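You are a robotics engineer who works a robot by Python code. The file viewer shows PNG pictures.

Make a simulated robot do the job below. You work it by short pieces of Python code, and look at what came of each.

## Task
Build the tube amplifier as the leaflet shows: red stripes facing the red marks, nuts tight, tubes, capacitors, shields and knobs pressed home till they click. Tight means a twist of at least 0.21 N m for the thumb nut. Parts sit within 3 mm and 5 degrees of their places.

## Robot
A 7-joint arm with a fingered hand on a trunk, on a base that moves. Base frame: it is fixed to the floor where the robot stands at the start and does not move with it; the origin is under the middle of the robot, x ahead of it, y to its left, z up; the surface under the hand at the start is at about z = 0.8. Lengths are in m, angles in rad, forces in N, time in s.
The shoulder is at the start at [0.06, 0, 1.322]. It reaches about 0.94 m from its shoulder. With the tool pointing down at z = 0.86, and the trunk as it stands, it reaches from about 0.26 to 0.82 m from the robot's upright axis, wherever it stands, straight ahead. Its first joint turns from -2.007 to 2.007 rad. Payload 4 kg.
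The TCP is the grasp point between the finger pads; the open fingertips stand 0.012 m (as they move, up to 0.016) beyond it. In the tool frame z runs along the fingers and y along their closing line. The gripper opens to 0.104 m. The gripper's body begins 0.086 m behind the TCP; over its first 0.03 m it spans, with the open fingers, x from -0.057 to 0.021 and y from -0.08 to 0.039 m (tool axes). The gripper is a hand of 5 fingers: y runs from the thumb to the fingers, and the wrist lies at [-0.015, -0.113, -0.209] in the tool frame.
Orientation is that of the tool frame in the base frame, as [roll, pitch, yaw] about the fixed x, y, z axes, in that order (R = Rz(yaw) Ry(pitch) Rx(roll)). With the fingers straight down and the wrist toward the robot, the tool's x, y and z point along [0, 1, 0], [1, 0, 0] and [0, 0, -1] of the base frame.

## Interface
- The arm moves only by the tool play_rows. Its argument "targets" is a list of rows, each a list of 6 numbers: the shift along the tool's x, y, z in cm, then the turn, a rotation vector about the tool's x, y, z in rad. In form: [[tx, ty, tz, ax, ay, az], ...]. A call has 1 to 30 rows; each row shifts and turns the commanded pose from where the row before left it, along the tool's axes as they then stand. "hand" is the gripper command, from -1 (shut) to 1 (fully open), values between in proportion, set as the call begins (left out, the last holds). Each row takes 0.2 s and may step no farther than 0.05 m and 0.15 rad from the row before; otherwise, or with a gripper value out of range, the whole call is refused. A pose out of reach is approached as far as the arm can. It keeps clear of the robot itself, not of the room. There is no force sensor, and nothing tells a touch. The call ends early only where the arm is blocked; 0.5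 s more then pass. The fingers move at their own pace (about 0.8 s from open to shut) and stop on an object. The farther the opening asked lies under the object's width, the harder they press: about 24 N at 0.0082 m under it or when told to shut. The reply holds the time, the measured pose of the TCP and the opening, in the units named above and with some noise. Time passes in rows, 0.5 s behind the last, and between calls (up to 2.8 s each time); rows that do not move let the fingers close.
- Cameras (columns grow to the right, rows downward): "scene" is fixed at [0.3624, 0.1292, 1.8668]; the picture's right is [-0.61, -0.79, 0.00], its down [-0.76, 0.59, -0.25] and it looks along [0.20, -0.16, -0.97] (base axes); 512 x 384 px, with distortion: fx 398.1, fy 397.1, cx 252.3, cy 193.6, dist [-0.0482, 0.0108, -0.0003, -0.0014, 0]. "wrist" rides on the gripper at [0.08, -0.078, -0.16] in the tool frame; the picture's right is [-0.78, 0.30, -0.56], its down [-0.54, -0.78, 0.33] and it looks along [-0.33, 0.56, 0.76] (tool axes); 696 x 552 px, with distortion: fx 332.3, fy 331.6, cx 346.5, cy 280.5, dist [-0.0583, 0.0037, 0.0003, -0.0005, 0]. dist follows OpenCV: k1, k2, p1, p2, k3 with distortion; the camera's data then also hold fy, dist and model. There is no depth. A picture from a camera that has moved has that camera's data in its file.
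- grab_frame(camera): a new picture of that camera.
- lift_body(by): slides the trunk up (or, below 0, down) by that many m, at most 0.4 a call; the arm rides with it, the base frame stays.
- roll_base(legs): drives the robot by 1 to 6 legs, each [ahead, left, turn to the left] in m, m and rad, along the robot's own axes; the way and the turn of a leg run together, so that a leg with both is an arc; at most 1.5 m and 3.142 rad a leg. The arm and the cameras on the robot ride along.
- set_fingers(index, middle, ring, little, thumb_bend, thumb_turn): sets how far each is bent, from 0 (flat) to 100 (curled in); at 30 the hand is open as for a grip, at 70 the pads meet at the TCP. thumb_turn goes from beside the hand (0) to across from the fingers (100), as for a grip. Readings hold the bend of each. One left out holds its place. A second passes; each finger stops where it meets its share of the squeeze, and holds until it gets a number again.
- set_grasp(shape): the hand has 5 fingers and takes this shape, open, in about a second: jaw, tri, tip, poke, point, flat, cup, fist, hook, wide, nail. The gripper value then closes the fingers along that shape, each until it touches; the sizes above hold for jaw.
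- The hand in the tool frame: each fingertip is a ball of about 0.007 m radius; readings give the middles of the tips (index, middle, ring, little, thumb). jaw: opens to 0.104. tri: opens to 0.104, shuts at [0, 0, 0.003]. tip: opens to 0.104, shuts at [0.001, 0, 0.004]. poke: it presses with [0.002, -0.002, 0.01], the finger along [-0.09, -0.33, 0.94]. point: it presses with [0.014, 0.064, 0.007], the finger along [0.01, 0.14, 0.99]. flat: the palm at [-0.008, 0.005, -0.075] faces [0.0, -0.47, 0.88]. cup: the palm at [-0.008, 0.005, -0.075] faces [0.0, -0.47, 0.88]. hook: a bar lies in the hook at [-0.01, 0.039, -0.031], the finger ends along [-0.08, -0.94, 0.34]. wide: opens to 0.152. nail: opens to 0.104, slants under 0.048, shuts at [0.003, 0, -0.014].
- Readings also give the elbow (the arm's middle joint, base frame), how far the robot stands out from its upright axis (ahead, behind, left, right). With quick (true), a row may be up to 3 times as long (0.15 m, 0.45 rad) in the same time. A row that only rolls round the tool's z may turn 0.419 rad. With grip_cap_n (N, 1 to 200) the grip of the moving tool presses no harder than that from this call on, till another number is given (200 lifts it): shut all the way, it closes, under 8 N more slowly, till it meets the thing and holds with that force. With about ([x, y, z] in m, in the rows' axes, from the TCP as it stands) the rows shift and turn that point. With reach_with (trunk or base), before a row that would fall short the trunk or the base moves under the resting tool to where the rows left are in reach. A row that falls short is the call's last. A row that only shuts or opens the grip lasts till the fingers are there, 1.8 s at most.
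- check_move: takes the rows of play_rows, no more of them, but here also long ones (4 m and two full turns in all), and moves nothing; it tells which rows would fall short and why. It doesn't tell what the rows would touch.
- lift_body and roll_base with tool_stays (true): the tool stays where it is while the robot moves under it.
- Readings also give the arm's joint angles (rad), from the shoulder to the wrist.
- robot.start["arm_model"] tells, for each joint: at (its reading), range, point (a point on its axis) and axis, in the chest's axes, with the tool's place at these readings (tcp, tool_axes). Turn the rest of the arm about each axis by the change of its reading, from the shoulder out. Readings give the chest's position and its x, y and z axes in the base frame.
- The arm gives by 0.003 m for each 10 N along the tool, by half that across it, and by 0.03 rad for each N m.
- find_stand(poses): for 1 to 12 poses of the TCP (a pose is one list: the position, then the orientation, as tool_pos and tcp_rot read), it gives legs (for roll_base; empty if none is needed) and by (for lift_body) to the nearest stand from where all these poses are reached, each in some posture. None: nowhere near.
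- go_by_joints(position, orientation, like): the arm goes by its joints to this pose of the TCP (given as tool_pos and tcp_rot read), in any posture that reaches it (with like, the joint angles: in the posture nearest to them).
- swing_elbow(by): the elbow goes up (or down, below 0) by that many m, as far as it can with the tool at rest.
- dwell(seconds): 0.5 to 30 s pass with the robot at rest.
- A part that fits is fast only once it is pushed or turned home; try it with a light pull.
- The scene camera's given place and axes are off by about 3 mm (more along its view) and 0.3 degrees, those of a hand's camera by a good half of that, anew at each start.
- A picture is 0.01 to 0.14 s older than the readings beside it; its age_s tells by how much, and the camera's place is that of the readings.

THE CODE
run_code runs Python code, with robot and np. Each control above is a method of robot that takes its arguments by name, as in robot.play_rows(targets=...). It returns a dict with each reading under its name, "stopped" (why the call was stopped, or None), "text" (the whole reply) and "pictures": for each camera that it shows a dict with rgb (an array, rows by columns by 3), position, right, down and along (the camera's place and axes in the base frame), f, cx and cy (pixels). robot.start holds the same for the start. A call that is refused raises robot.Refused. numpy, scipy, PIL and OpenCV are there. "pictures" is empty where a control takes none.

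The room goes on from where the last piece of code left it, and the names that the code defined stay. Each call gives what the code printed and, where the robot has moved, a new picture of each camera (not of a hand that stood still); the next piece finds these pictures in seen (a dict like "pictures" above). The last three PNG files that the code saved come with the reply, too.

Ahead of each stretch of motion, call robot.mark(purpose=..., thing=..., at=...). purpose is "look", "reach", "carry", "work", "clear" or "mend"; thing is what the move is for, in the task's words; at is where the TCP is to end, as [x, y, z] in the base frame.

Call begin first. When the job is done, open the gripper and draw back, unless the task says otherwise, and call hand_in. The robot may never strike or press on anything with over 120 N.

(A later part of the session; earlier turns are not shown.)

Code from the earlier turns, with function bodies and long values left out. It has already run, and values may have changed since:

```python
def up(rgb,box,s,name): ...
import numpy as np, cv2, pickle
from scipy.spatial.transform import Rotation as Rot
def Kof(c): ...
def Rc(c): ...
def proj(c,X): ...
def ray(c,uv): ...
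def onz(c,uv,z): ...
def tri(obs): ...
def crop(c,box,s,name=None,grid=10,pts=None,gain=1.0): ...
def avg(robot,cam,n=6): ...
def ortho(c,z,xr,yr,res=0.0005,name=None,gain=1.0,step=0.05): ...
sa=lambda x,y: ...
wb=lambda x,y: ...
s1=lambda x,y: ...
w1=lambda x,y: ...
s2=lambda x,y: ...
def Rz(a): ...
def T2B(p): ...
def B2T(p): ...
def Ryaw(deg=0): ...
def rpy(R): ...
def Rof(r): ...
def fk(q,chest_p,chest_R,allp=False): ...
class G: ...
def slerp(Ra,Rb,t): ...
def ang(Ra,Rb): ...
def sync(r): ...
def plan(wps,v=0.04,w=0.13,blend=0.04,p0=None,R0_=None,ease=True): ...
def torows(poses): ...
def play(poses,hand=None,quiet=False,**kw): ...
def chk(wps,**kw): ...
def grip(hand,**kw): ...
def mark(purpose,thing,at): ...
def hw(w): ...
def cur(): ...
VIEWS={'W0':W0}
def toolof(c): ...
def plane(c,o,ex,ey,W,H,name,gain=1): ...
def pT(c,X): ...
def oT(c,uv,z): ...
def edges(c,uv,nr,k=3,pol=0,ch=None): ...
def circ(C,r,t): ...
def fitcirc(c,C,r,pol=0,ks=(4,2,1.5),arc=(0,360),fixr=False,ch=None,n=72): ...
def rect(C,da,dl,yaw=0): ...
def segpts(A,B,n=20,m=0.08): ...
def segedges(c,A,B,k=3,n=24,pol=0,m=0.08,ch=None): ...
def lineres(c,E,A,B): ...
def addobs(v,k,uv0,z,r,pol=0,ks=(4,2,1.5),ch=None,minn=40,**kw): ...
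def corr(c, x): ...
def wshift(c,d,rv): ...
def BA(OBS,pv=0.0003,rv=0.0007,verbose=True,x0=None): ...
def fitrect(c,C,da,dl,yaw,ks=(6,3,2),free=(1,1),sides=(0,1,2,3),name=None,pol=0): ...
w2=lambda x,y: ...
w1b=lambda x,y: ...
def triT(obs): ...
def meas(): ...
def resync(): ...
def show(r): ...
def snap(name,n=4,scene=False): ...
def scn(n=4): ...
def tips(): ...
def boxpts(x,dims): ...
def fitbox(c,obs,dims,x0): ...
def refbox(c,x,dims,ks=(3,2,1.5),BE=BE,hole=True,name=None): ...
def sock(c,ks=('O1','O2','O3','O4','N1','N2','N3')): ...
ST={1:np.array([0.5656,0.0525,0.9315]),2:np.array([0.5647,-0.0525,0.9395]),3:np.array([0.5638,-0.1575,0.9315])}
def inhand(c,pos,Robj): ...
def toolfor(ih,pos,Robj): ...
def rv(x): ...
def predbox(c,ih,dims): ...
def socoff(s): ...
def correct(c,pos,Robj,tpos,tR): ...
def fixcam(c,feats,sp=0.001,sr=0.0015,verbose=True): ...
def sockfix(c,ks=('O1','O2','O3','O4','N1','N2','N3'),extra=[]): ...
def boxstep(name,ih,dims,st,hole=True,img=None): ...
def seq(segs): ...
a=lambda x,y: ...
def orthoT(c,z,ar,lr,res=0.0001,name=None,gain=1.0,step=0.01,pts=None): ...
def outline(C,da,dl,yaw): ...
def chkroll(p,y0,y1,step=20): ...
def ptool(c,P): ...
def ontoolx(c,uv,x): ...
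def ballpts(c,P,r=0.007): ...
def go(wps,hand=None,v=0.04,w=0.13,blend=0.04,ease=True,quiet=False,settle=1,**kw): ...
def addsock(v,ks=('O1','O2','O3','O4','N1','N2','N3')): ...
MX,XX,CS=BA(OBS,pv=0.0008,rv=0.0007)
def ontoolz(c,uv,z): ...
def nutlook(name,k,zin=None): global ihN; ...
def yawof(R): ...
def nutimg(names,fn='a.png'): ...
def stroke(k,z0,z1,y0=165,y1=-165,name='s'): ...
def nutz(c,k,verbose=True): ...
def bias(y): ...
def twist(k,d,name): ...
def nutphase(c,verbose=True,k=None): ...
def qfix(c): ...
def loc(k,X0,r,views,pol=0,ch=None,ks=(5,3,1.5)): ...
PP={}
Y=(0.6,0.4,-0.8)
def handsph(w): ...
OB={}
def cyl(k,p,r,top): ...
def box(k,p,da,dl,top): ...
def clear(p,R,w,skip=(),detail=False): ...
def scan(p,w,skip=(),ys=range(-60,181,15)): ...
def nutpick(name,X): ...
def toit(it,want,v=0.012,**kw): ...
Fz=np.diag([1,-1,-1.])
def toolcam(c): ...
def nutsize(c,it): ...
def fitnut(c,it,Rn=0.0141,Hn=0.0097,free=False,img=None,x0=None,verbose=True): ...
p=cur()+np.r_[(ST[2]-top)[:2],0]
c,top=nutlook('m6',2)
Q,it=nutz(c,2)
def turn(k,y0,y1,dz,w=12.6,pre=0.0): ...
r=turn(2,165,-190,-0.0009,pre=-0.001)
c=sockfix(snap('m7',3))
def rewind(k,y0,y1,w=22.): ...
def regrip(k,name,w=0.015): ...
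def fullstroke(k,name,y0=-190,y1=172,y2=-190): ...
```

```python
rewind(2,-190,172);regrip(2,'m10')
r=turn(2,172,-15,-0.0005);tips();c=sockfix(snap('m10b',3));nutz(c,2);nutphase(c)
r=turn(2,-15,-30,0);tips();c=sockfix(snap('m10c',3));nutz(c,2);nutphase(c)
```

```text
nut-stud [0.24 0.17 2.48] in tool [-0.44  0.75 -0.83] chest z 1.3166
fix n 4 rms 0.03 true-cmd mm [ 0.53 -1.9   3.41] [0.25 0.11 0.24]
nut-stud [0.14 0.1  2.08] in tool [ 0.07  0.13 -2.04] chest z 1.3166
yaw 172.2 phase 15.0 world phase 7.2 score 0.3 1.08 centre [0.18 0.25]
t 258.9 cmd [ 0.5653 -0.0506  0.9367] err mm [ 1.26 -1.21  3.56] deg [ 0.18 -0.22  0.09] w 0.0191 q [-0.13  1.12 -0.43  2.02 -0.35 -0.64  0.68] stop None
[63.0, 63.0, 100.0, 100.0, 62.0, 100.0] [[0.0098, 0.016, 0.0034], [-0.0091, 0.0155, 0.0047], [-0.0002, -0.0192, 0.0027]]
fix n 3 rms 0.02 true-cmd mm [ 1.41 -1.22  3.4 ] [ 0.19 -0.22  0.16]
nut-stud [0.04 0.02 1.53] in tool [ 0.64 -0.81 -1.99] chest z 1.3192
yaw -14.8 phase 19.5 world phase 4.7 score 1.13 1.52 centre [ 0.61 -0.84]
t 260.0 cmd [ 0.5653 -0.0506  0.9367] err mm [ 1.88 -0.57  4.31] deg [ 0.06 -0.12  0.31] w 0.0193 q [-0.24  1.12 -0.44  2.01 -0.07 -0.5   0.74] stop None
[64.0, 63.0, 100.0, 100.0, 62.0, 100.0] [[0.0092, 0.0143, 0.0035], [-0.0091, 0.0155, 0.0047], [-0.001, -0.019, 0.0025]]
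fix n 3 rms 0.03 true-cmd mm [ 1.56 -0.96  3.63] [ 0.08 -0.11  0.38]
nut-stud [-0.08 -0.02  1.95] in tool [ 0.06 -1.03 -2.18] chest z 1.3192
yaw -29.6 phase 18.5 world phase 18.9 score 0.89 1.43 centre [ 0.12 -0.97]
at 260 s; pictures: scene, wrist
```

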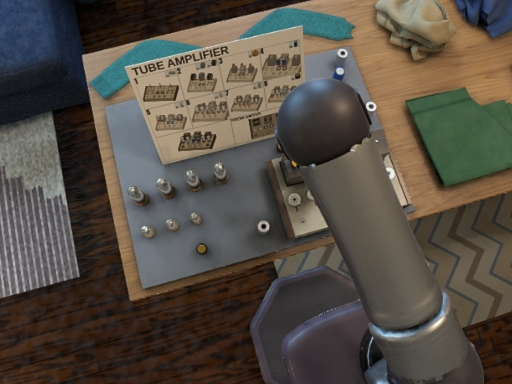

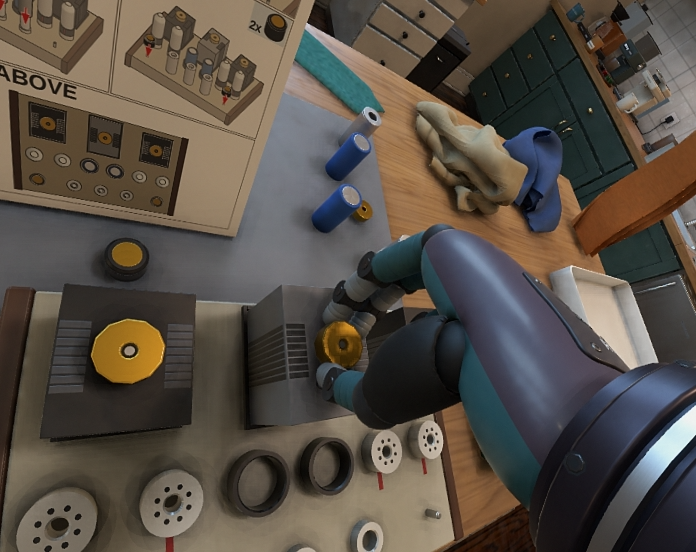

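```python
def runin(k,name,y0,y1,step=45):
    ph0=nutphase(qfix(VIEWS[name+'a']),False);y=y0;i=0
    while y>y1+1:
        yn=max(y1,y-step);r=turn(k,y,yn,(yn-y)/360*0.001);y=yn;tips()
        c=sockfix(snap(name+'s%d'%i,2));nutz(c,k);ph=nutphase(c);i+=1
        d=(ph-ph0+15)%30-15;th=G.r['fingertips'][4]
        if abs(d)>6.5 or abs(th[0])>0.004: print('seated?',d,y);return y,True
    return y,False
rewind(2,-30,172);regrip(2,'m11')
yy,st_=runin(2,'m11',172,-30)
```

```text
nut-stud [0.21 0.14 1.93] in tool [-1.62  0.26 -2.5 ] chest z 1.3196
fix n 4 rms 0.03 true-cmd mm [ 0.61 -0.46  3.07] [0.42 0.1  0.19]
nut-stud [0.2  0.14 1.74] in tool [ 2.01 -0.04 -2.04] chest z 1.3196
yaw 172.2 phase 27.0 world phase 19.2 score 0.27 1.16 centre [2.17 0.14]
t 269.4 cmd [ 0.5661 -0.049   0.9371] err mm [ 2.49 -0.91  3.52] deg [ 0.11 -0.07  0.31] w 0.0193 q [-0.02  1.38 -0.62  1.22 -2.18 -1.47  0.06] stop None
[62.0, 64.0, 100.0, 100.0, 62.0, 100.0] [[0.0093, 0.0163, 0.0038], [-0.0085, 0.0151, 0.0037], [-0.0007, -0.0169, 0.0024]]
fix n 6 rms 0.03 true-cmd mm [ 1.31 -0.43  3.45] [ 0.13 -0.07  0.4 ]
nut-stud [ 0.1  -0.02  1.91] in tool [ 1.97 -0.44 -1.95] chest z 1.3203
yaw 127.4 phase 28.5 world phase 5.9 score 0.49 1.23 centre [ 2.05 -0.36]
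t 271.1 cmd [ 0.5661 -0.0497  0.937 ] err mm [ 3.89 -1.51  1.58] deg [ 0.37 -0.34  0.34] w 0.0202 q [ 0.07  1.28 -0.57  1.48 -1.79 -1.27  0.38] stop None
[62.0, 64.0, 100.0, 100.0, 62.0, 100.0] [[0.0093, 0.0163, 0.0038], [-0.0085, 0.0151, 0.0037], [-0.0003, -0.0187, 0.0017]]
fix n 6 rms 0.05 true-cmd mm [ 2.37 -1.26  2.97] [ 0.38 -0.31  0.46]
nut-stud [ 0.06 -0.09  1.61] in tool [ 2.3  -0.38 -2.27] chest z 1.3202
yaw 82.5 phase 29.0 world phase 21.5 score 0.46 1.13 centre [ 2.37 -0.3 ]
t 272.8 cmd [ 0.5658 -0.0502  0.9369] err mm [ 2.62 -3.46  3.6 ] deg [ 0.28 -0.13  0.08] w 0.02 q [ 0.08  1.18 -0.48  1.8  -1.27 -0.97  0.56] stop None
[62.0, 64.0, 100.0, 100.0, 61.0, 100.0] [[0.0093, 0.0163, 0.0038], [-0.0082, 0.015, 0.0028], [0.001, -0.0183, 0.0026]]
fix n 4 rms 0.04 true-cmd mm [ 2.37 -3.04  3.33] [ 0.28 -0.11  0.2 ]
nut-stud [0.02 0.16 1.65] in tool [ 3.22 -0.15 -2.05] chest z 1.3207
yaw 37.2 phase 27.5 world phase 4.7 score 0.5 1.17 centre [ 3.1  -0.27]
t 274.6 cmd [ 0.5654 -0.0505  0.9367] err mm [ 1.   -2.52  3.15] deg [0.18 0.02 0.13] w 0.0197 q [-0.06  1.11 -0.4   2.   -0.48 -0.67  0.62] stop None
[62.0, 64.0, 100.0, 100.0, 61.0, 100.0] [[0.0077, 0.0177, 0.0038], [-0.0083, 0.0141, 0.004], [0.0003, -0.0173, 0.0029]]
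fix n 3 rms 0.02 true-cmd mm [ 0.79 -2.95  3.38] [0.18 0.03 0.29]
nut-stud [0.16 0.12 1.06] in tool [ 2.55 -0.37 -1.54] chest z 1.3207
yaw -7.7 phase 23.5 world phase 15.8 score 1.41 1.64 centre [ 2.41 -0.51]
t 275.7 cmd [ 0.5653 -0.0506  0.9367] err mm [ 1.21 -1.46  4.11] deg [-0.18 -0.1   0.17] w 0.0197 q [-0.22  1.12 -0.43  2.01 -0.04 -0.5   0.7 ] stop None
[62.0, 64.0, 100.0, 100.0, 62.0, 100.0] [[0.0077, 0.0177, 0.0038], [-0.0083, 0.0141, 0.004], [-0.0007, -0.0183, 0.0032]]
fix n 3 rms 0.03 true-cmd mm [ 0.39 -2.44  3.59] [-0.16 -0.09  0.26]
nut-stud [0.27 0.07 1.24] in tool [ 2.08 -0.53 -1.59] chest z 1.3205
yaw -29.7 phase 1.0 world phase 1.3 score 1.2 1.68 centre [ 1.89 -0.73]
at 276 s; pictures: scene, wrist
```

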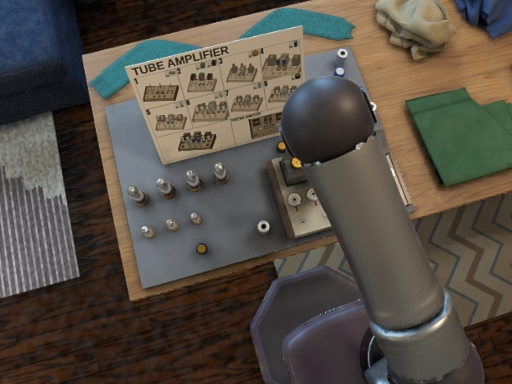

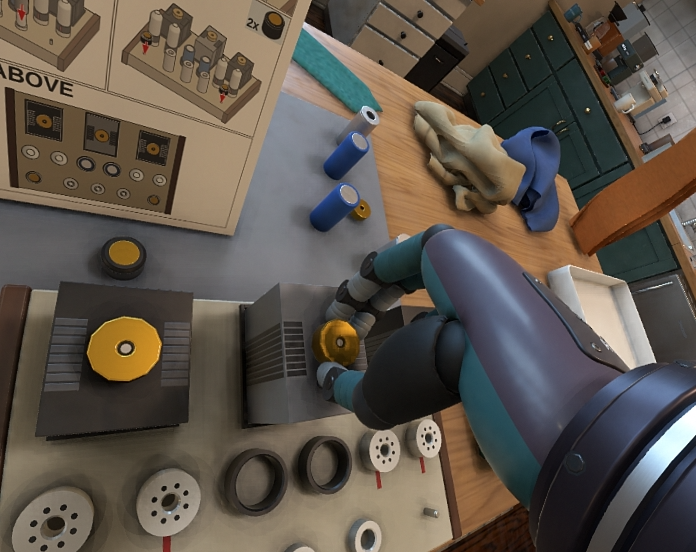

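```python
def regrip(k,name,w=0.015):
    c=qfix(snap(name+'o',2));Q,it=nutz(c,k)
    d=it-np.array([0.0005,0.0003,-0.002]);p=G.p+G.R@d
    r=play([(p,G.R)],hand=hw(w),quiet=True);r=grip(hw(w),quiet=True)
    c=sockfix(snap(name+'a',2));Q,it=nutz(c,k);G.it=0.5*(it+np.array([0.0005,0.0003,0]));nutphase(c)
rewind(2,-30,165);regrip(2,'m12')
yy,st_=runin(2,'m12',165,-15,step=20)
```

```text
nut-stud [0.25 0.13 1.55] in tool [-1.39 -0.3  -1.39] chest z 1.3193
fix n 5 rms 0.02 true-cmd mm [-0.1  -1.54  4.16] [0.37 0.34 0.31]
nut-stud [0.19 0.11 1.51] in tool [ 0.66  0.19 -1.88] chest z 1.3193
yaw 165.3 phase 17.5 world phase 2.8 score 0.38 1.2 centre [0.81 0.35]
t 283.0 cmd [ 0.5668 -0.049   0.936 ] err mm [ 1.07 -2.49  3.79] deg [0.47 0.29 0.4 ] w 0.0187 q [-0.05  1.4  -0.61  1.15 -2.35 -1.49 -0.1 ] stop None
[62.0, 62.0, 100.0, 100.0, 62.0, 100.0] [[0.0096, 0.0176, 0.005], [-0.009, 0.0171, 0.004], [-0.0008, -0.018, 0.0013]]
fix n 5 rms 0.03 true-cmd mm [ 0.08 -1.38  4.05] [0.5  0.32 0.44]
nut-stud [0.13 0.02 1.08] in tool [ 0.89  0.28 -1.63] chest z 1.3212
yaw 145.4 phase 21.0 world phase 16.4 score 0.38 1.19 centre [0.98 0.37]
t 284.3 cmd [ 0.5669 -0.0493  0.936 ] err mm [ 0.44 -1.24  3.33] deg [0.17 0.14 0.36] w 0.0195 q [ 0.01  1.36 -0.57  1.22 -2.21 -1.45  0.09] stop None
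[62.0, 63.0, 100.0, 100.0, 62.0, 100.0] [[0.01, 0.0164, 0.004], [-0.0084, 0.0172, 0.0039], [-0.0008, -0.018, 0.0013]]
fix n 6 rms 0.04 true-cmd mm [-0.43 -1.04  4.08] [0.21 0.15 0.44]
nut-stud [ 0.13 -0.03  1.23] in tool [ 0.61 -0.39 -1.81] chest z 1.3207
yaw 125.4 phase 24.5 world phase 29.9 score 0.32 1.3 centre [ 0.71 -0.29]
seated? 7.0 125
at 284 s; pictures: scene, wrist
```

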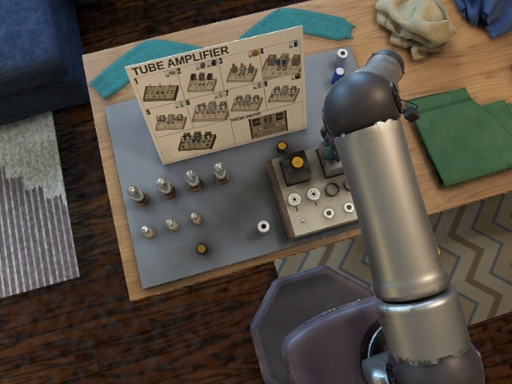

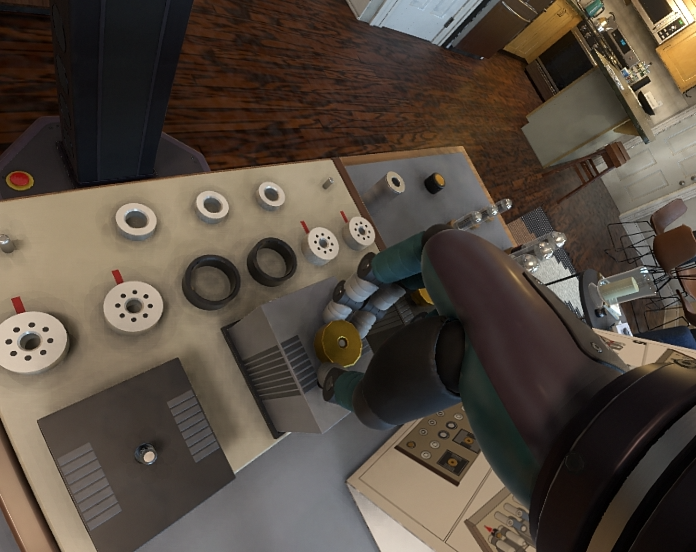

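```python
def tighten(k,name,nmax=12):
    r=grip(hw(0.008),quiet=True)
    c=qfix(snap(name+'t',2));Q,it=nutz(c,k);G.it=0.5*(it+np.array([0.0005,0.0003,0]));wp=(nutphase(c)+yawof(c['tool'][1]))%30;lag=0;still=0
    for i in range(nmax):
        ax=G.p+G.R@np.r_[G.it[:2],0];D=Rz(np.radians(-8))
        r=play([(ax+D@(G.p-ax),D@G.R)],quiet=True);c=qfix(snap(name+'t%d'%i,2))
        w2_=(nutphase(c,False)+yawof(c['tool'][1]))%30;mv=(wp-w2_+11)%30-11;wp=w2_
        wind=np.degrees(Rot.from_matrix(c['tool'][1]@G.R.T).as_rotvec()[2]);th=r['fingertips'][4]
        print('yaw',round(yawof(G.R)),'nut moved',round(mv,1),'wind',round(wind,2),'thumb',th,'w',r['gripper_width'])
        still=still+1 if mv<1.6 else 0
        if still>=3 or abs(th[0])>0.0045 or th[1]>-0.014: break
tighten(2,'m13')
```

```text
nut-stud [ 0.15 -0.03  1.1 ] in tool [ 0.71 -0.02 -1.9 ] chest z 1.3207
yaw 125.4 phase 23.5 world phase 28.9 score 0.29 1.22 centre [0.81 0.09]
yaw 117 nut moved 4.4 wind 0.53 thumb [-0.0019, -0.0171, 0.002] w 0.017
yaw 109 nut moved 3.5 wind 0.52 thumb [-0.001, -0.0169, 0.003] w 0.0165
yaw 101 nut moved 1.8 wind 0.76 thumb [-0.0014, -0.0165, 0.0025] w 0.0159
yaw 93 nut moved 5.4 wind 0.84 thumb [-0.0033, -0.0169, 0.0018] w 0.0155
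yaw 85 nut moved 3.3 wind 0.54 thumb [-0.0029, -0.0165, 0.0019] w 0.016
yaw 77 nut moved -0.1 wind 0.12 thumb [-0.0029, -0.0165, 0.0019] w 0.0137
yaw 69 nut moved -1.8 wind 0.44 thumb [-0.0008, -0.0166, 0.002] w 0.0146
yaw 61 nut moved 0.6 wind 0.32 thumb [-0.0008, -0.0166, 0.002] w 0.0149
at 292 s; pictures: scene, wrist
```

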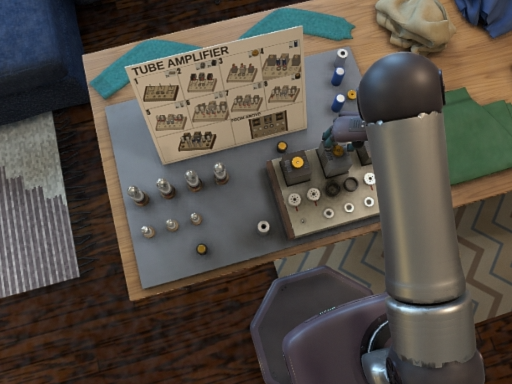

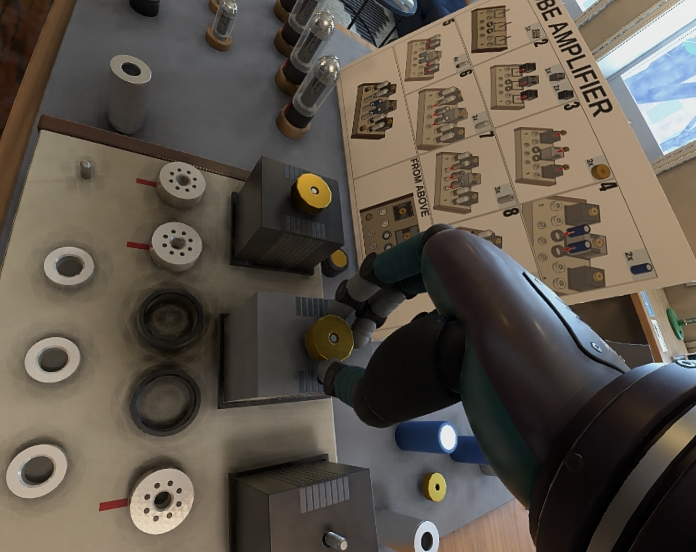

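```python
r=grip(hw(0.036),quiet=True);regrip(2,'m14',0.008);tighten(2,'m14',7)
```

```text
nut-stud [-0.03  0.11  1.38] in tool [ 1.76 -0.8  -1.78] chest z 1.3194
fix n 6 rms 0.05 true-cmd mm [ 2.29 -1.    4.14] [ 0.23 -0.03  0.29]
nut-stud [-0.02  0.07  1.23] in tool [ 1.41 -0.33 -1.96] chest z 1.3194
yaw 61.3 phase 12.5 world phase 13.8 score 0.49 1.14 centre [ 1.36 -0.38]
nut-stud [-0.02  0.07  1.21] in tool [ 1.39 -0.33 -1.94] chest z 1.3194
yaw 61.3 phase 12.5 world phase 13.8 score 0.43 1.14 centre [ 1.34 -0.38]
yaw 53 nut moved -0.4 wind 0.23 thumb [-0.002, -0.0181, 0.0022] w 0.0161
yaw 45 nut moved 1.5 wind 0.74 thumb [-0.0042, -0.0173, 0.002] w 0.0158
yaw 37 nut moved 5.4 wind 0.8 thumb [-0.0042, -0.0173, 0.002] w 0.0155
yaw 29 nut moved 5.8 wind 0.97 thumb [-0.0021, -0.0178, 0.0028] w 0.0154
yaw 21 nut moved 1.9 wind 0.61 thumb [0.0129, 0.0034, -0.0045] w 0.0127
at 299 s; pictures: scene, wrist
```

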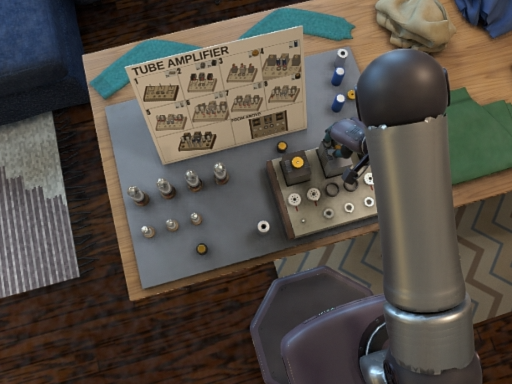

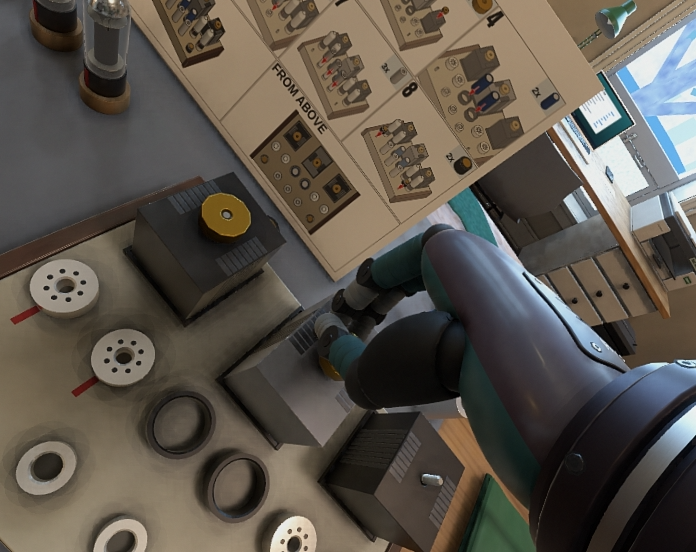

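```python
mark('clear','second thumb nut',(ST[2][0],ST[2][1],0.96))
p=cur()
r=play(seq([(p+[0,0,0.018],None,0.008)]),hand=hw(0.03),quiet=True)
nc=PP['nutC'];mark('reach','third thumb nut',(nc[0],nc[1],0.8225))
G.p=G.p+T2B((0.001,-0.001,0.003))
scan(np.r_[nc[:2],0.8225],0.042,['nutC'],range(-35,-5,4))
chk([((0.60,-0.1,0.985),Ryaw(10)),((nc[0],nc[1],0.95),Ryaw(-23)),((nc[0],nc[1],0.8225),Ryaw(-23))])
r=go([((p[0]+0.01,p[1]-0.01,0.99),Ryaw(15)),((nc[0],nc[1],0.96),Ryaw(-23)),((nc[0],nc[1],0.885),Ryaw(-23))],hand=hw(0.042),settle=2);tips()
c,C,it=nutpick('k1',np.r_[nc[:2],0.824])
```

```text
[ 0.755 -0.188  0.822] 0.042 -35:4 capA | -31:7 capA | -27:10 capA | -23:13 capA | -19:12 capB | -15:9 capB | -11:7 capB | -7:4 capB
every row is in reach
fingertips at the last pose, as now bent (base frame): [[0.657, -0.464, 0.819], [0.644, -0.477, 0.819], [0.613, -0.469, 0.88], [0.603, -0.476, 0.885], [0.617, -0.439, 0.82]]
t 303.2 cmd [ 0.7552 -0.1879  0.885 ] err mm [ 1.68 -0.98  1.78] deg [-0.13 -0.34  0.07] w 0.0415 q [ 0.32  1.42 -0.11  1.09 -1.31 -0.07  1.43] stop None
[54.0, 54.0, 95.0, 96.0, 55.0, 100.0] [[0.009, 0.0283, 0.0039], [-0.0094, 0.0283, 0.0038], [0.0001, -0.0291, 0.0032]]
nut [ 0.753  -0.1879  0.824 ] 0.0032109709080894405 72 in tool [-0.6697 -4.3184 62.75  ]
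at 303 s; pictures: scene, wrist
```

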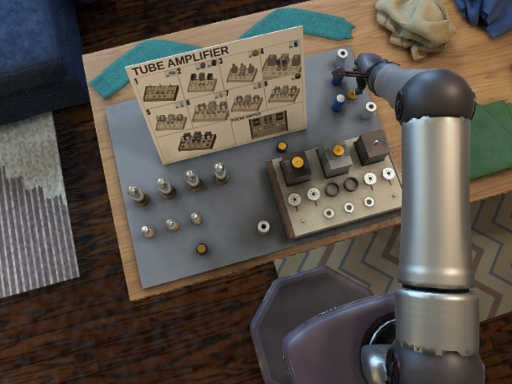

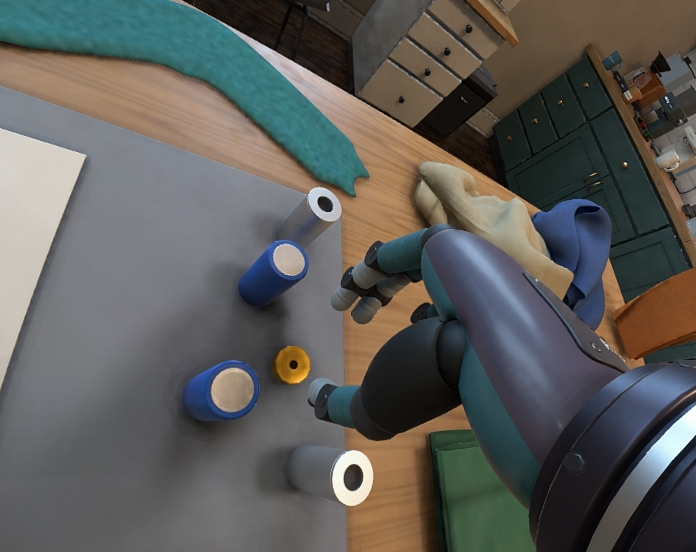

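```python
def partfix(c,ks,extra=[]):
    fe=list(extra)
    for k in ks:
        f=fitcirc(c,PP[k],0.0113 if k[:3]=='cap' else 0.0147,-1,ks=(5,3,1.5),ch=(1,0,0) if k[:3]=='cap' else None)
        if f and f['n']>50: fe.append((PP[k],f['uv']));print(k,np.round((f['C']-PP[k])*1e3,1),round(f['r'],4))
    return fixcam(c,fe)
c2=partfix(c,['capA','capB','shB','shC'],[(np.r_[nc[:2],0.8235],pT(c,C)[0])])
it=c2['tool'][1].T@(T2B(np.r_[nc[:2],0.8238])-c2['tool'][0]);print(it)
r=toit(it,(0.0005,0.0,0.012),v=0.014)
c,C,it=nutpick('k2',np.r_[nc[:2],0.824]);c2=partfix(c,['capA','capB','shB','shC'],[(np.r_[nc[:2],0.8235],pT(c,C)[0])])
it=c2['tool'][1].T@(T2B(np.r_[nc[:2],0.8238])-c2['tool'][0]);print(it)
```

```text
capA [-1.1 -0.3  0. ] 0.0109
capB [-1.2 -0.6  0. ] 0.0111
shB [-1.8 -0.6  0. ] 0.0144
shC [-1.3 -0.8  0. ] 0.0145
fix n 5 rms 0.27 true-cmd mm [ 3.19 -0.78  1.08] [-0.19 -0.54  0.28]
[-0.0005 -0.0039  0.0622]
t 304.9 cmd [ 0.7512 -0.1873  0.8348] err mm [ 2.09 -0.52  1.89] deg [-0.22 -0.36  0.08] w 0.0415 q [ 0.24  1.56 -0.26  1.   -1.11 -0.15  1.4 ] stop None
nut [ 0.7545 -0.1894  0.824 ] 0.0031739879818263855 72 in tool [-0.9021  1.6236 12.6625]
capA [ 0.4 -1.7  0. ] 0.011
capB [ 0.8 -2.2  0. ] 0.0112
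shB [-0.6 -2.5  0. ] 0.0145
shC [ 1.  -2.4  0. ] 0.0146
fix n 5 rms 0.27 true-cmd mm [2.41 0.62 0.51] [-0.29 -0.56  0.32]
[-0.0005  0.0018  0.0115]
at 305 s; pictures: scene, wrist
```

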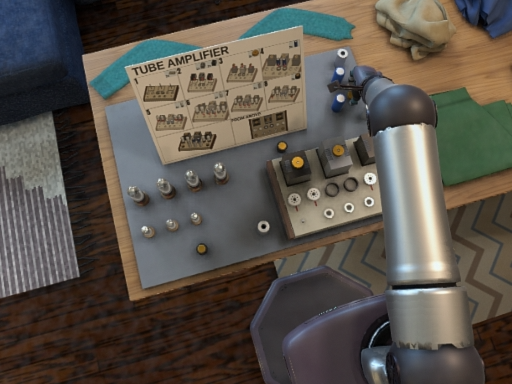

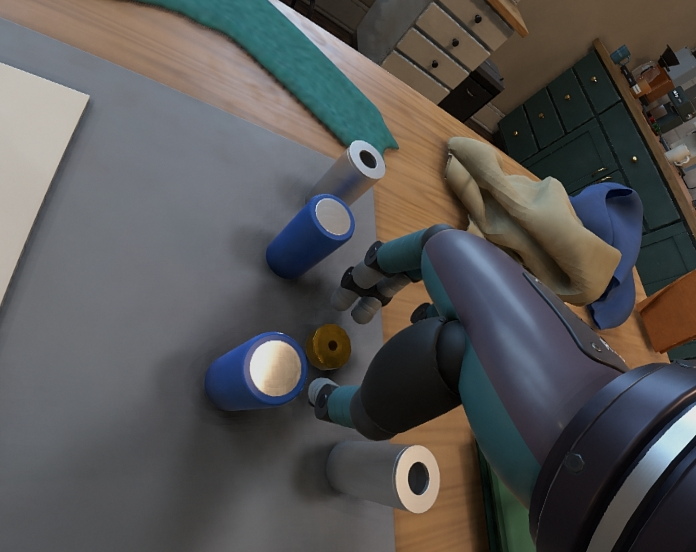

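```python
it[2]=0.0122
r=toit(it,(0.0005,0.0,-0.0016),v=0.007)
r=grip(hw(0.013));tips();c,C,it=nutpick('k3',np.r_[nc[:2],0.824]);ihN=inhand(c,C,np.eye(3));del OB['nutC']
mark('carry','third thumb nut',(ST[3][0],ST[3][1],0.94))
p=cur();poses=[(T2B(p+[0,0,z]),G.R) for z in(0.004,0.014)]
ps=plan([(T2B((p[0],p[1],0.93)),Ryaw(-23)),(T2B((0.70,-0.18,0.985)),Ryaw(15)),(T2B((0.62,-0.165,0.99)),Ryaw(95)),(T2B((ST[3][0],ST[3][1],0.985)),Ryaw(160)),(T2B((ST[3][0],ST[3][1],0.960)),Ryaw(170))],v=0.035,w=0.2,blend=0.025,p0=poses[-1][0])
print(len(ps))
r=play(poses+ps+ps[-1:]*2,quick=True);tips()
G.k=3;c,top=nutlook('k4',3);nutimg(['k3','k4'])
```

```text
t 306.0 cmd [ 0.7524 -0.1889  0.821 ] err mm [ 1.67 -0.22  2.04] deg [-0.15 -0.32  0.14] w 0.0415 q [ 0.26  1.6  -0.24  0.95 -1.13 -0.13  1.4 ] stop None
t 307.4 cmd [ 0.7524 -0.1889  0.821 ] err mm [1.69 0.19 2.06] deg [-0.16 -0.33  0.13] w 0.0206 q [ 0.26  1.6  -0.24  0.95 -1.13 -0.13  1.39] stop None
[62.0, 63.0, 100.0, 100.0, 62.0, 100.0] [[0.0092, 0.0181, 0.0039], [-0.01, 0.0154, 0.0026], [0.0001, -0.016, 0.002]]
nut [ 0.7563 -0.19    0.824 ] 0.003175826580808922 72 in tool [-0.3181  2.4716 -0.9625]
22
t 313.0 cmd [ 0.5651 -0.156   0.96  ] err mm [ 2.27 -1.04  1.93] deg [0.09 0.08 0.12] w 0.0204 q [ 0.    1.44 -0.77  1.04 -2.52 -1.54 -0.53] stop None
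[62.0, 63.0, 100.0, 100.0, 62.0, 100.0] [[0.0089, 0.0161, 0.0041], [-0.0084, 0.0162, 0.0022], [0.0005, -0.0168, 0.0026]]
fix n 1 rms 0.01 true-cmd mm [ 1.69 -1.6   2.02] [0.07 0.1  0.13]
hole uv [342.93 339.43] n 72 top-stud [-0.26 -1.7  30.38] pred [-0.69 -0.86 30.38]
at 313 s; pictures: scene, wrist, a.png
```

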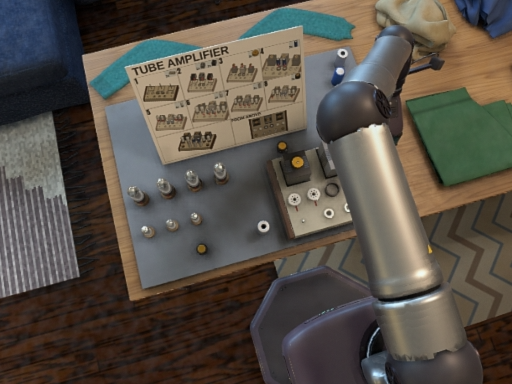

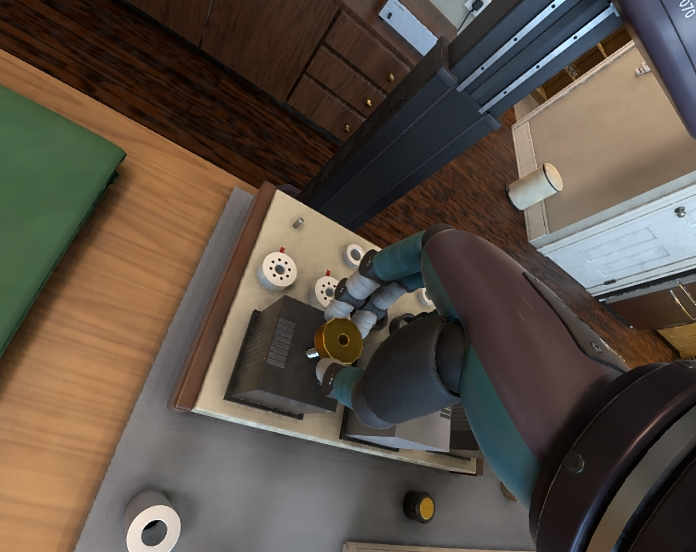

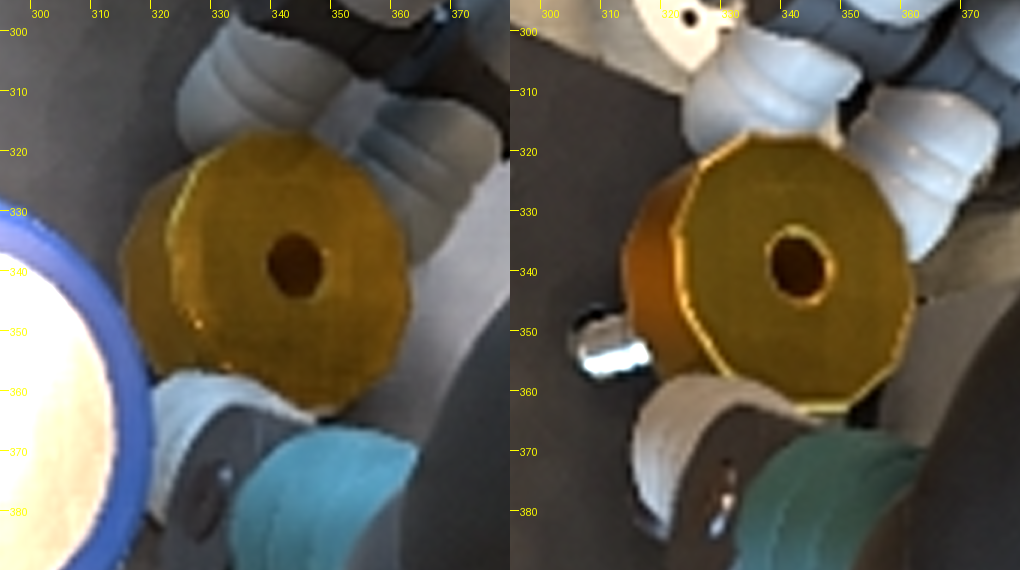

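```python
LM={'shB':(0.0146,-1,None),'knobA':(0.0101,-1,Y),'shA':(0.0147,-1,None),'knobB':(0.0101,-1,Y)}
def sockfix(c,ks=None,extra=[]):
    fe=list(extra)
    for k in (G.socks if ks is None else ks):
        uv=pT(c,XX[k])[0]
        if not(10<uv[0]<686 and 10<uv[1]<542): continue
        f=fitcirc(c,XX[k],0.016 if k[0]=='O' else 0.0122,-1,ks=(4,2,1.5))
        if f and f['n']>55 and np.linalg.norm(f['C']-XX[k])<0.004: fe.append((XX[k],f['uv']))
    if len(fe)<4:
        for k,(rr,pol,ch) in LM.items():
            uv=pT(c,PP[k])[0]
            if not(10<uv[0]<686 and 10<uv[1]<542) or (PP[k]-B2T(c['position']))@B2T(c['along'])<0: continue
            f=fitcirc(c,PP[k],rr,pol,ks=(4,2,1.5),ch=ch)
            if f and f['n']>55 and np.linalg.norm(f['C']-PP[k])<0.004 and abs(f['r']-rr)<0.0007: fe.append((PP[k],f['uv']))
    if not fe: print('no landmarks');return c
    return fixcam(c,fe)
G.socks=['O1','O2','O3','O4','N1','N2','N3']
c=sockfix(VIEWS['k4']);f=fitcirc(toolcam(c),Fz@np.array([0.0005,0.001,-0.0025]),0.003,1,(4,2,1.5));ihN=(Fz@f['C'],ihN[1]);print(ihN[0])
p,R=c['tool'];top=B2T(p+R@ihN[0]);print((top-ST[3])*1e3)
r=go([(cur()+ST[3]+[0,0,0.0175]-top,None)],v=0.006,ease=False,settle=2)
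c,top=nutlook('k5',3)
```

```text
fix n 2 rms 0.01 true-cmd mm [ 1.26 -1.32  1.33] [0.08 0.1  0.2 ]
[ 0.0012  0.0012 -0.0025]
[-0.0753 -2.3251 31.2193]
t 314.1 cmd [ 0.5652 -0.1537  0.9463] err mm [ 1.85 -0.2   1.29] deg [0.13 0.15 0.12] w 0.0204 q [ 0.01  1.48 -0.76  1.02 -2.51 -1.53 -0.52] stop None
fix n 2 rms 0.01 true-cmd mm [ 1.9  -1.55  0.83] [0.11 0.13 0.19]
hole uv [342.93 339.44] n 72 top-stud [ 0.64 -0.23 17.01] pred [ 0.63 -0.23 17.01]
at 314 s; pictures: scene, wrist
```

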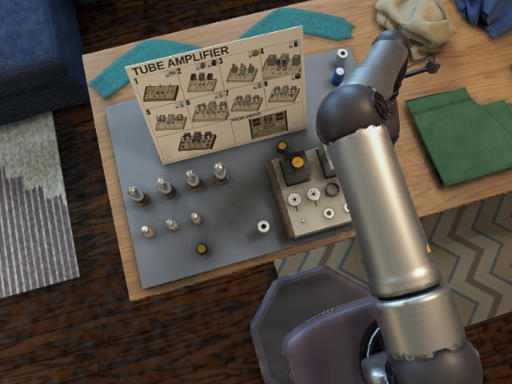

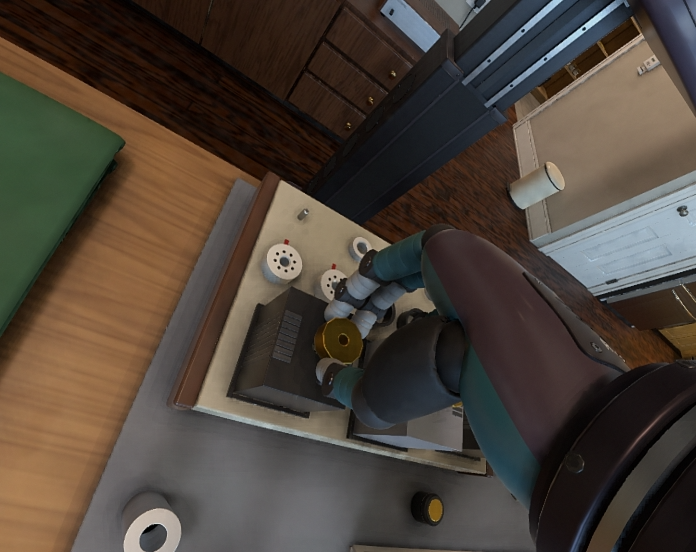

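```python
p=cur()+np.r_[(ST[3]-top)[:2],0]
r=play(seq([(p+[0,0,-0.0015],None,0.002),(p+[0,0,-0.0128],None,0.002),(p+[0,0,-0.0128],None,0.002)]))
c,top=nutlook('k6',3);G.nz=ST[3][2]+0.0055;Q,it=nutz(c,3);nutphase(c);nutimg(['k5','k6'])
```

```text
t 316.2 cmd [ 0.5646 -0.1534  0.9335] err mm [ 1.47 -0.37  2.77] deg [0.16 0.18 0.07] w 0.0201 q [ 0.01  1.5  -0.76  1.   -2.5  -1.52 -0.52] stop None
fix n 2 rms 0.02 true-cmd mm [ 1.14 -1.51  1.43] [0.14 0.17 0.17]
hole uv [343.16 340.19] n 68 top-stud [-0.37  0.28  4.81] pred [-0.76  0.04  4.81]
nut-stud [-0.13 -0.08  5.42] in tool [ 1.23  0.51 -3.12] chest z 1.3173
yaw 170.2 phase 13.5 world phase 3.7 score 0.21 1.01 centre [1.12 0.4 ]
at 316 s; pictures: scene, wrist, a.png
```

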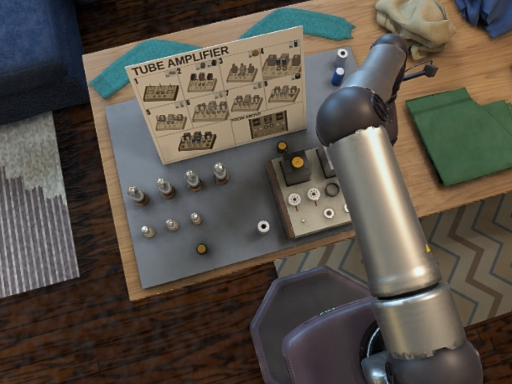

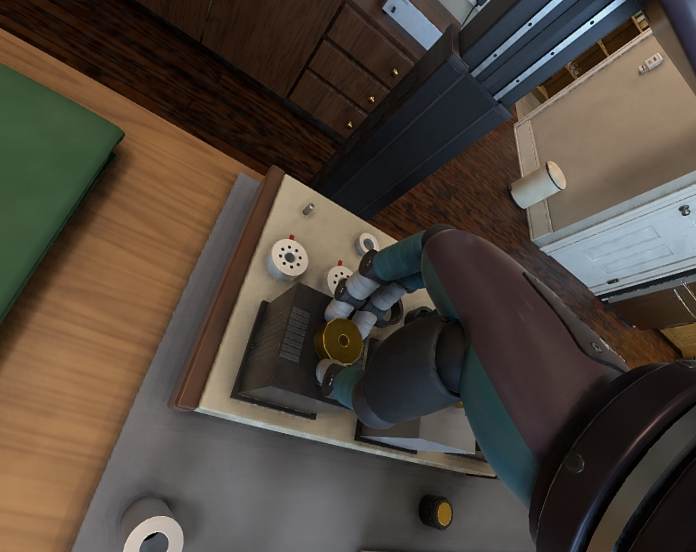

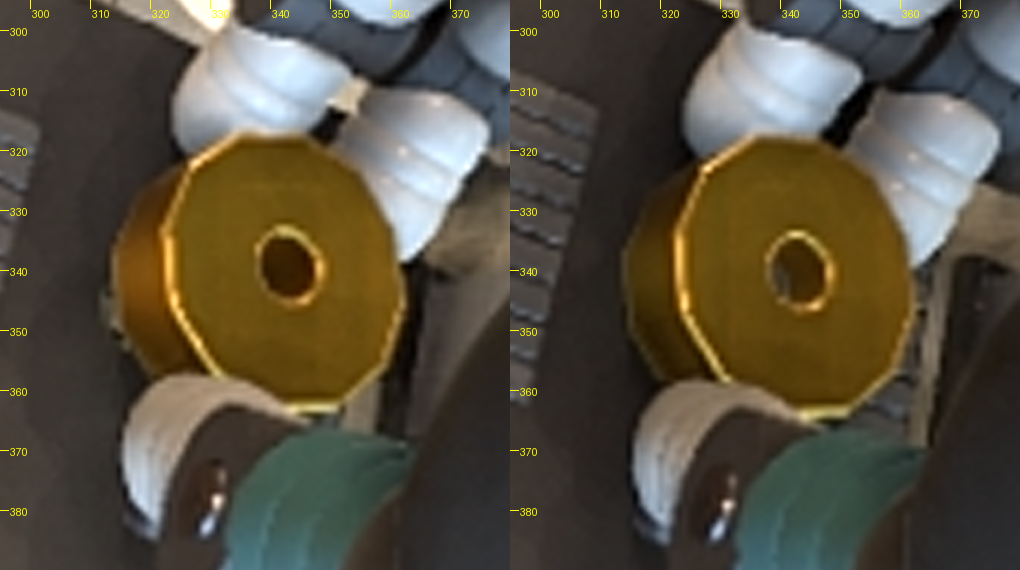

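```python
G.it=it.copy();mark('work','third thumb nut',(ST[3][0],ST[3][1],0.933))
r=turn(3,170,-190,-0.001,pre=-0.001);tips();G.nz-=0.001
c=sockfix(snap('k7',3));Q,it=nutz(c,3);nutphase(c)
if abs(G.r['fingertips'][4][0])<0.005 and Q[2]-ST[3][2]<0.005 and not r['stopped']: fullstroke(3,'k8',-190,170,-190)
```

```text
t 322.8 cmd [ 0.5653 -0.1543  0.9315] err mm [1.85 0.6  2.06] deg [0.32 0.02 0.25] w 0.0205 q [-0.04  1.55 -0.89  1.    0.77  1.56  2.57] stop None
[63.0, 65.0, 100.0, 100.0, 61.0, 100.0] [[0.0094, 0.0163, 0.0025], [-0.0102, 0.015, 0.0026], [0.0, -0.0169, 0.0021]]
fix n 2 rms 0.02 true-cmd mm [ 0.5  -0.72  1.66] [0.31 0.02 0.41]
nut-stud [-0.06 -0.04  4.2 ] in tool [ 1.11  0.58 -3.68] chest z 1.3184
yaw 170.4 phase 15.0 world phase 5.4 score 0.16 1.0 centre [1.06 0.53]
nut-stud [0.02 0.01 4.21] in tool [ 0.78  0.08 -4.07] chest z 1.3183
fix n 3 rms 0.06 true-cmd mm [ 0.24 -0.    1.19] [0.12 0.12 0.09]
nut-stud [-0.12 -0.08  4.32] in tool [ 0.94  0.21 -2.19] chest z 1.3183
yaw 170.1 phase 14.5 world phase 4.6 score 0.36 1.31 centre [0.85 0.11]
t 337.5 cmd [ 0.5654 -0.1553  0.9325] err mm [0.32 0.19 1.52] deg [0.04 0.09 0.43] w 0.0199 q [-0.04  1.56 -0.9   1.    0.78  1.57  2.56] stop None
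[63.0, 63.0, 100.0, 100.0, 61.0, 100.0] [[0.0088, 0.0171, 0.0035], [-0.0088, 0.0154, 0.0041], [0.0007, -0.0169, 0.0022]]
fix n 2 rms 0.01 true-cmd mm [ 0.24 -0.1   1.74] [0.05 0.08 0.46]
nut-stud [-0.12 -0.08  3.34] in tool [ 0.79  0.46 -1.66] chest z 1.3191
yaw 170.5 phase 17.5 world phase 8.0 score 0.28 1.16 centre [0.69 0.36]
at 337 s; pictures: scene, wrist
```

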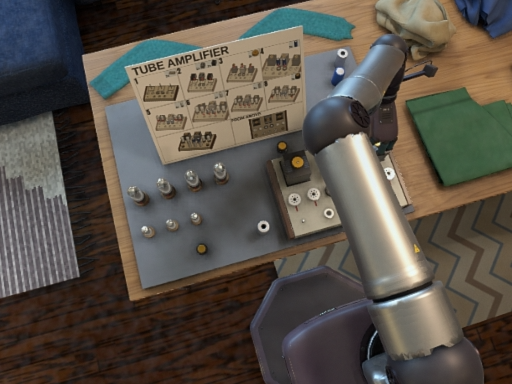

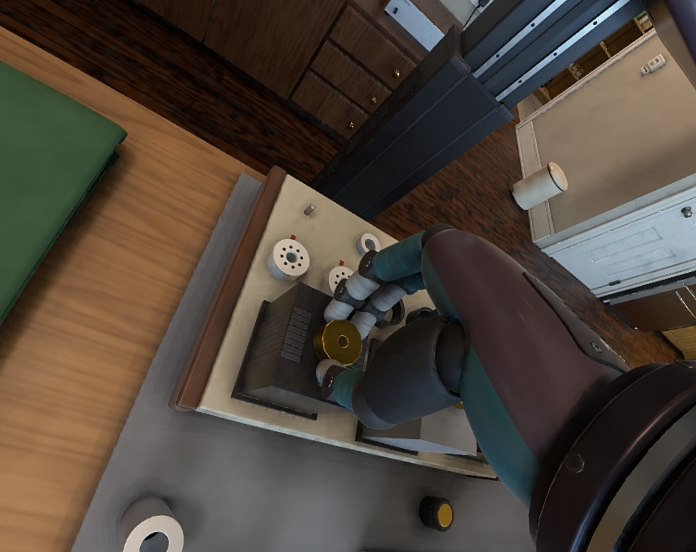

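```python
fullstroke(3,'k9',-190,170,-190)
if abs(G.r['fingertips'][4][0])<0.005 and not G.r['stopped']: fullstroke(3,'k10',-190,170,-190)
```

```text
nut-stud [0.06 0.04 3.46] in tool [-0.32  0.81 -0.56] chest z 1.3186
fix n 3 rms 0.02 true-cmd mm [ 0.31 -0.99  1.91] [0.36 0.12 0.44]
nut-stud [-0.03 -0.02  3.27] in tool [ 0.3  -0.03 -2.86] chest z 1.3186
yaw 170.4 phase 17.0 world phase 7.4 score 0.18 1.05 centre [ 0.28 -0.05]
t 352.5 cmd [ 0.5651 -0.1552  0.9301] err mm [1.07 0.49 2.44] deg [0.5  0.21 0.25] w 0.0197 q [-0.03  1.57 -0.9   0.99  0.78  1.57  2.57] stop None
[62.0, 63.0, 100.0, 100.0, 62.0, 100.0] [[0.0091, 0.0175, 0.004], [-0.0073, 0.0166, 0.0039], [0.0012, -0.0182, 0.0032]]
fix n 3 rms 0.02 true-cmd mm [0.41 0.01 3.08] [0.52 0.25 0.32]
nut-stud [-0.05 -0.04  2.19] in tool [ 0.83  0.33 -1.62] chest z 1.3213
yaw 170.3 phase 17.5 world phase 7.8 score 0.17 1.17 centre [0.79 0.29]
nut-stud [0.04 0.03 2.4 ] in tool [ 0.73  1.06 -1.45] chest z 1.3192
fix n 2 rms 0.01 true-cmd mm [ 0.3  -0.24  3.48] [0.06 0.37 0.24]
nut-stud [0.08 0.05 2.35] in tool [ 0.05 -0.68 -1.92] chest z 1.3192
yaw 170.2 phase 17.0 world phase 7.2 score 0.18 1.2 centre [ 0.12 -0.61]
t 368.0 cmd [ 0.5647 -0.1556  0.9286] err mm [ 1.62 -1.72  3.94] deg [0.29 0.11 0.47] w 0.0192 q [-0.03  1.56 -0.9   1.    0.78  1.56  2.56] stop None
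[63.0, 63.0, 100.0, 100.0, 62.0, 100.0] [[0.0103, 0.0162, 0.0036], [-0.0088, 0.0161, 0.0043], [-0.0001, -0.0183, 0.0018]]
fix n 2 rms 0.01 true-cmd mm [ 0.46 -0.3   3.99] [0.31 0.14 0.49]
nut-stud [0.02 0.02 1.43] in tool [ 0.04 -0.01 -1.49] chest z 1.3194
yaw 170.5 phase 19.0 world phase 9.5 score 0.24 1.24 centre [0.06 0.01]
at 368 s; pictures: scene, wrist
```

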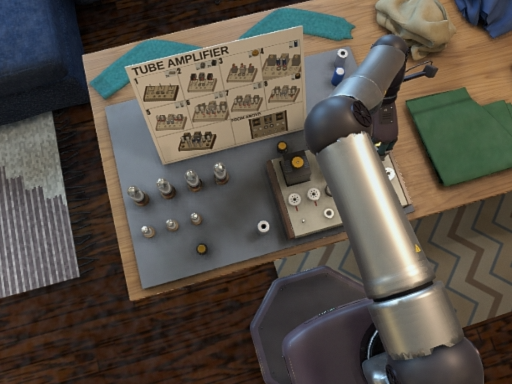

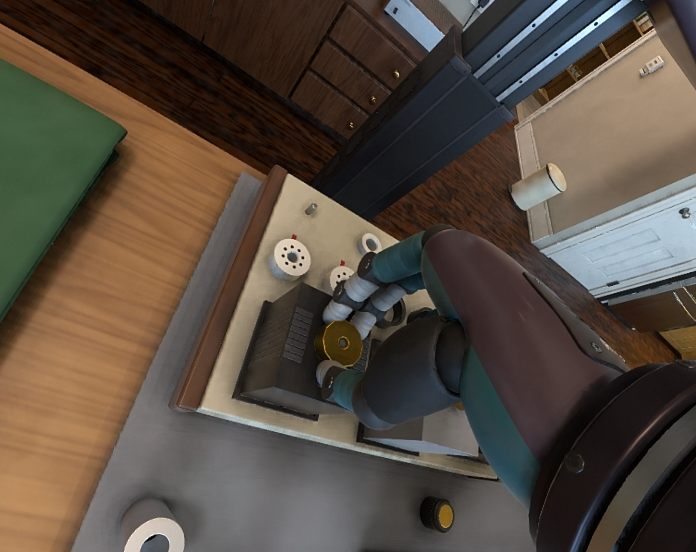

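```python
rewind(3,-190,170);regrip(3,'k11')
yy,st_=runin(3,'k11',170,10,step=20)
```

```text
nut-stud [0.   0.   1.45] in tool [ 0.97  0.48 -0.95] chest z 1.3193
fix n 3 rms 0.02 true-cmd mm [0.57 0.11 4.14] [0.37 0.12 0.31]
nut-stud [0.   0.   1.31] in tool [-0.12 -0.04 -2.27] chest z 1.3193
yaw 170.3 phase 19.0 world phase 9.3 score 0.14 1.13 centre [-0.12 -0.04]
t 377.1 cmd [ 0.5646 -0.1562  0.9275] err mm [1.43 0.42 6.04] deg [0.29 0.29 0.41] w 0.0188 q [ 0.11  1.52 -0.74  0.95 -2.36 -1.6  -0.27] stop None
[62.0, 62.0, 100.0, 100.0, 62.0, 100.0] [[0.0091, 0.0163, 0.0046], [-0.0089, 0.0177, 0.0037], [-0.0015, -0.0181, 0.0035]]
fix n 4 rms 0.03 true-cmd mm [0.72 0.07 5.24] [0.27 0.29 0.42]
nut-stud [0.23 0.06 1.35] in tool [-0.24  0.08 -1.26] chest z 1.3193
yaw 150.4 phase 21.5 world phase 21.9 score 0.33 1.28 centre [-0.08  0.26]
t 378.2 cmd [ 0.5647 -0.1563  0.9274] err mm [1.81 1.31 4.05] deg [0.39 0.08 0.54] w 0.0186 q [ 0.17  1.51 -0.72  0.97 -2.22 -1.61 -0.04] stop None
[62.0, 63.0, 100.0, 100.0, 61.0, 100.0] [[0.0091, 0.0163, 0.0046], [-0.0094, 0.0154, 0.0041], [-0.0003, -0.0177, 0.0029]]
fix n 5 rms 0.02 true-cmd mm [0.55 0.75 4.52] [0.4  0.11 0.72]
nut-stud [ 0.04 -0.    1.03] in tool [ 0.3  -0.31 -1.72] chest z 1.3188
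yaw 130.7 phase 19.5 world phase 0.2 score 0.27 1.23 centre [ 0.33 -0.28]
t 379.3 cmd [ 0.5647 -0.1564  0.9273] err mm [1.74 1.07 3.7 ] deg [0.1 0.4 0.8] w 0.0187 q [ 0.22  1.48 -0.7   1.04 -2.07 -1.56  0.16] stop None
[62.0, 63.0, 100.0, 100.0, 62.0, 100.0] [[0.0091, 0.0163, 0.0046], [-0.0094, 0.0154, 0.0041], [-0.0011, -0.0191, 0.0032]]
fix n 7 rms 0.03 true-cmd mm [0.71 0.97 4.71] [0.15 0.43 0.85]
nut-stud [ 0.16 -0.07  1.33] in tool [ 0.35 -0.58 -1.89] chest z 1.3187
yaw 110.8 phase 23.0 world phase 13.8 score 0.32 1.34 centre [ 0.47 -0.45]
t 380.4 cmd [ 0.5647 -0.1564  0.9273] err mm [3.13 2.58 4.03] deg [0.28 0.19 0.45] w 0.0184 q [ 0.24  1.43 -0.67  1.17 -1.91 -1.47  0.33] stop None
[62.0, 64.0, 100.0, 100.0, 62.0, 100.0] [[0.0091, 0.0163, 0.0046], [-0.0087, 0.0153, 0.0037], [-0.0011, -0.0191, 0.0032]]
fix n 7 rms 0.06 true-cmd mm [2.72 1.49 4.59] [0.27 0.2  0.57]
nut-stud [ 0.05 -0.05  1.29] in tool [ 2.26 -1.09 -2.02] chest z 1.3187
yaw 90.6 phase 2.5 world phase 3.1 score 0.26 1.11 centre [ 2.31 -1.04]
seated? 13.5 90
at 380 s; pictures: scene, wrist
```

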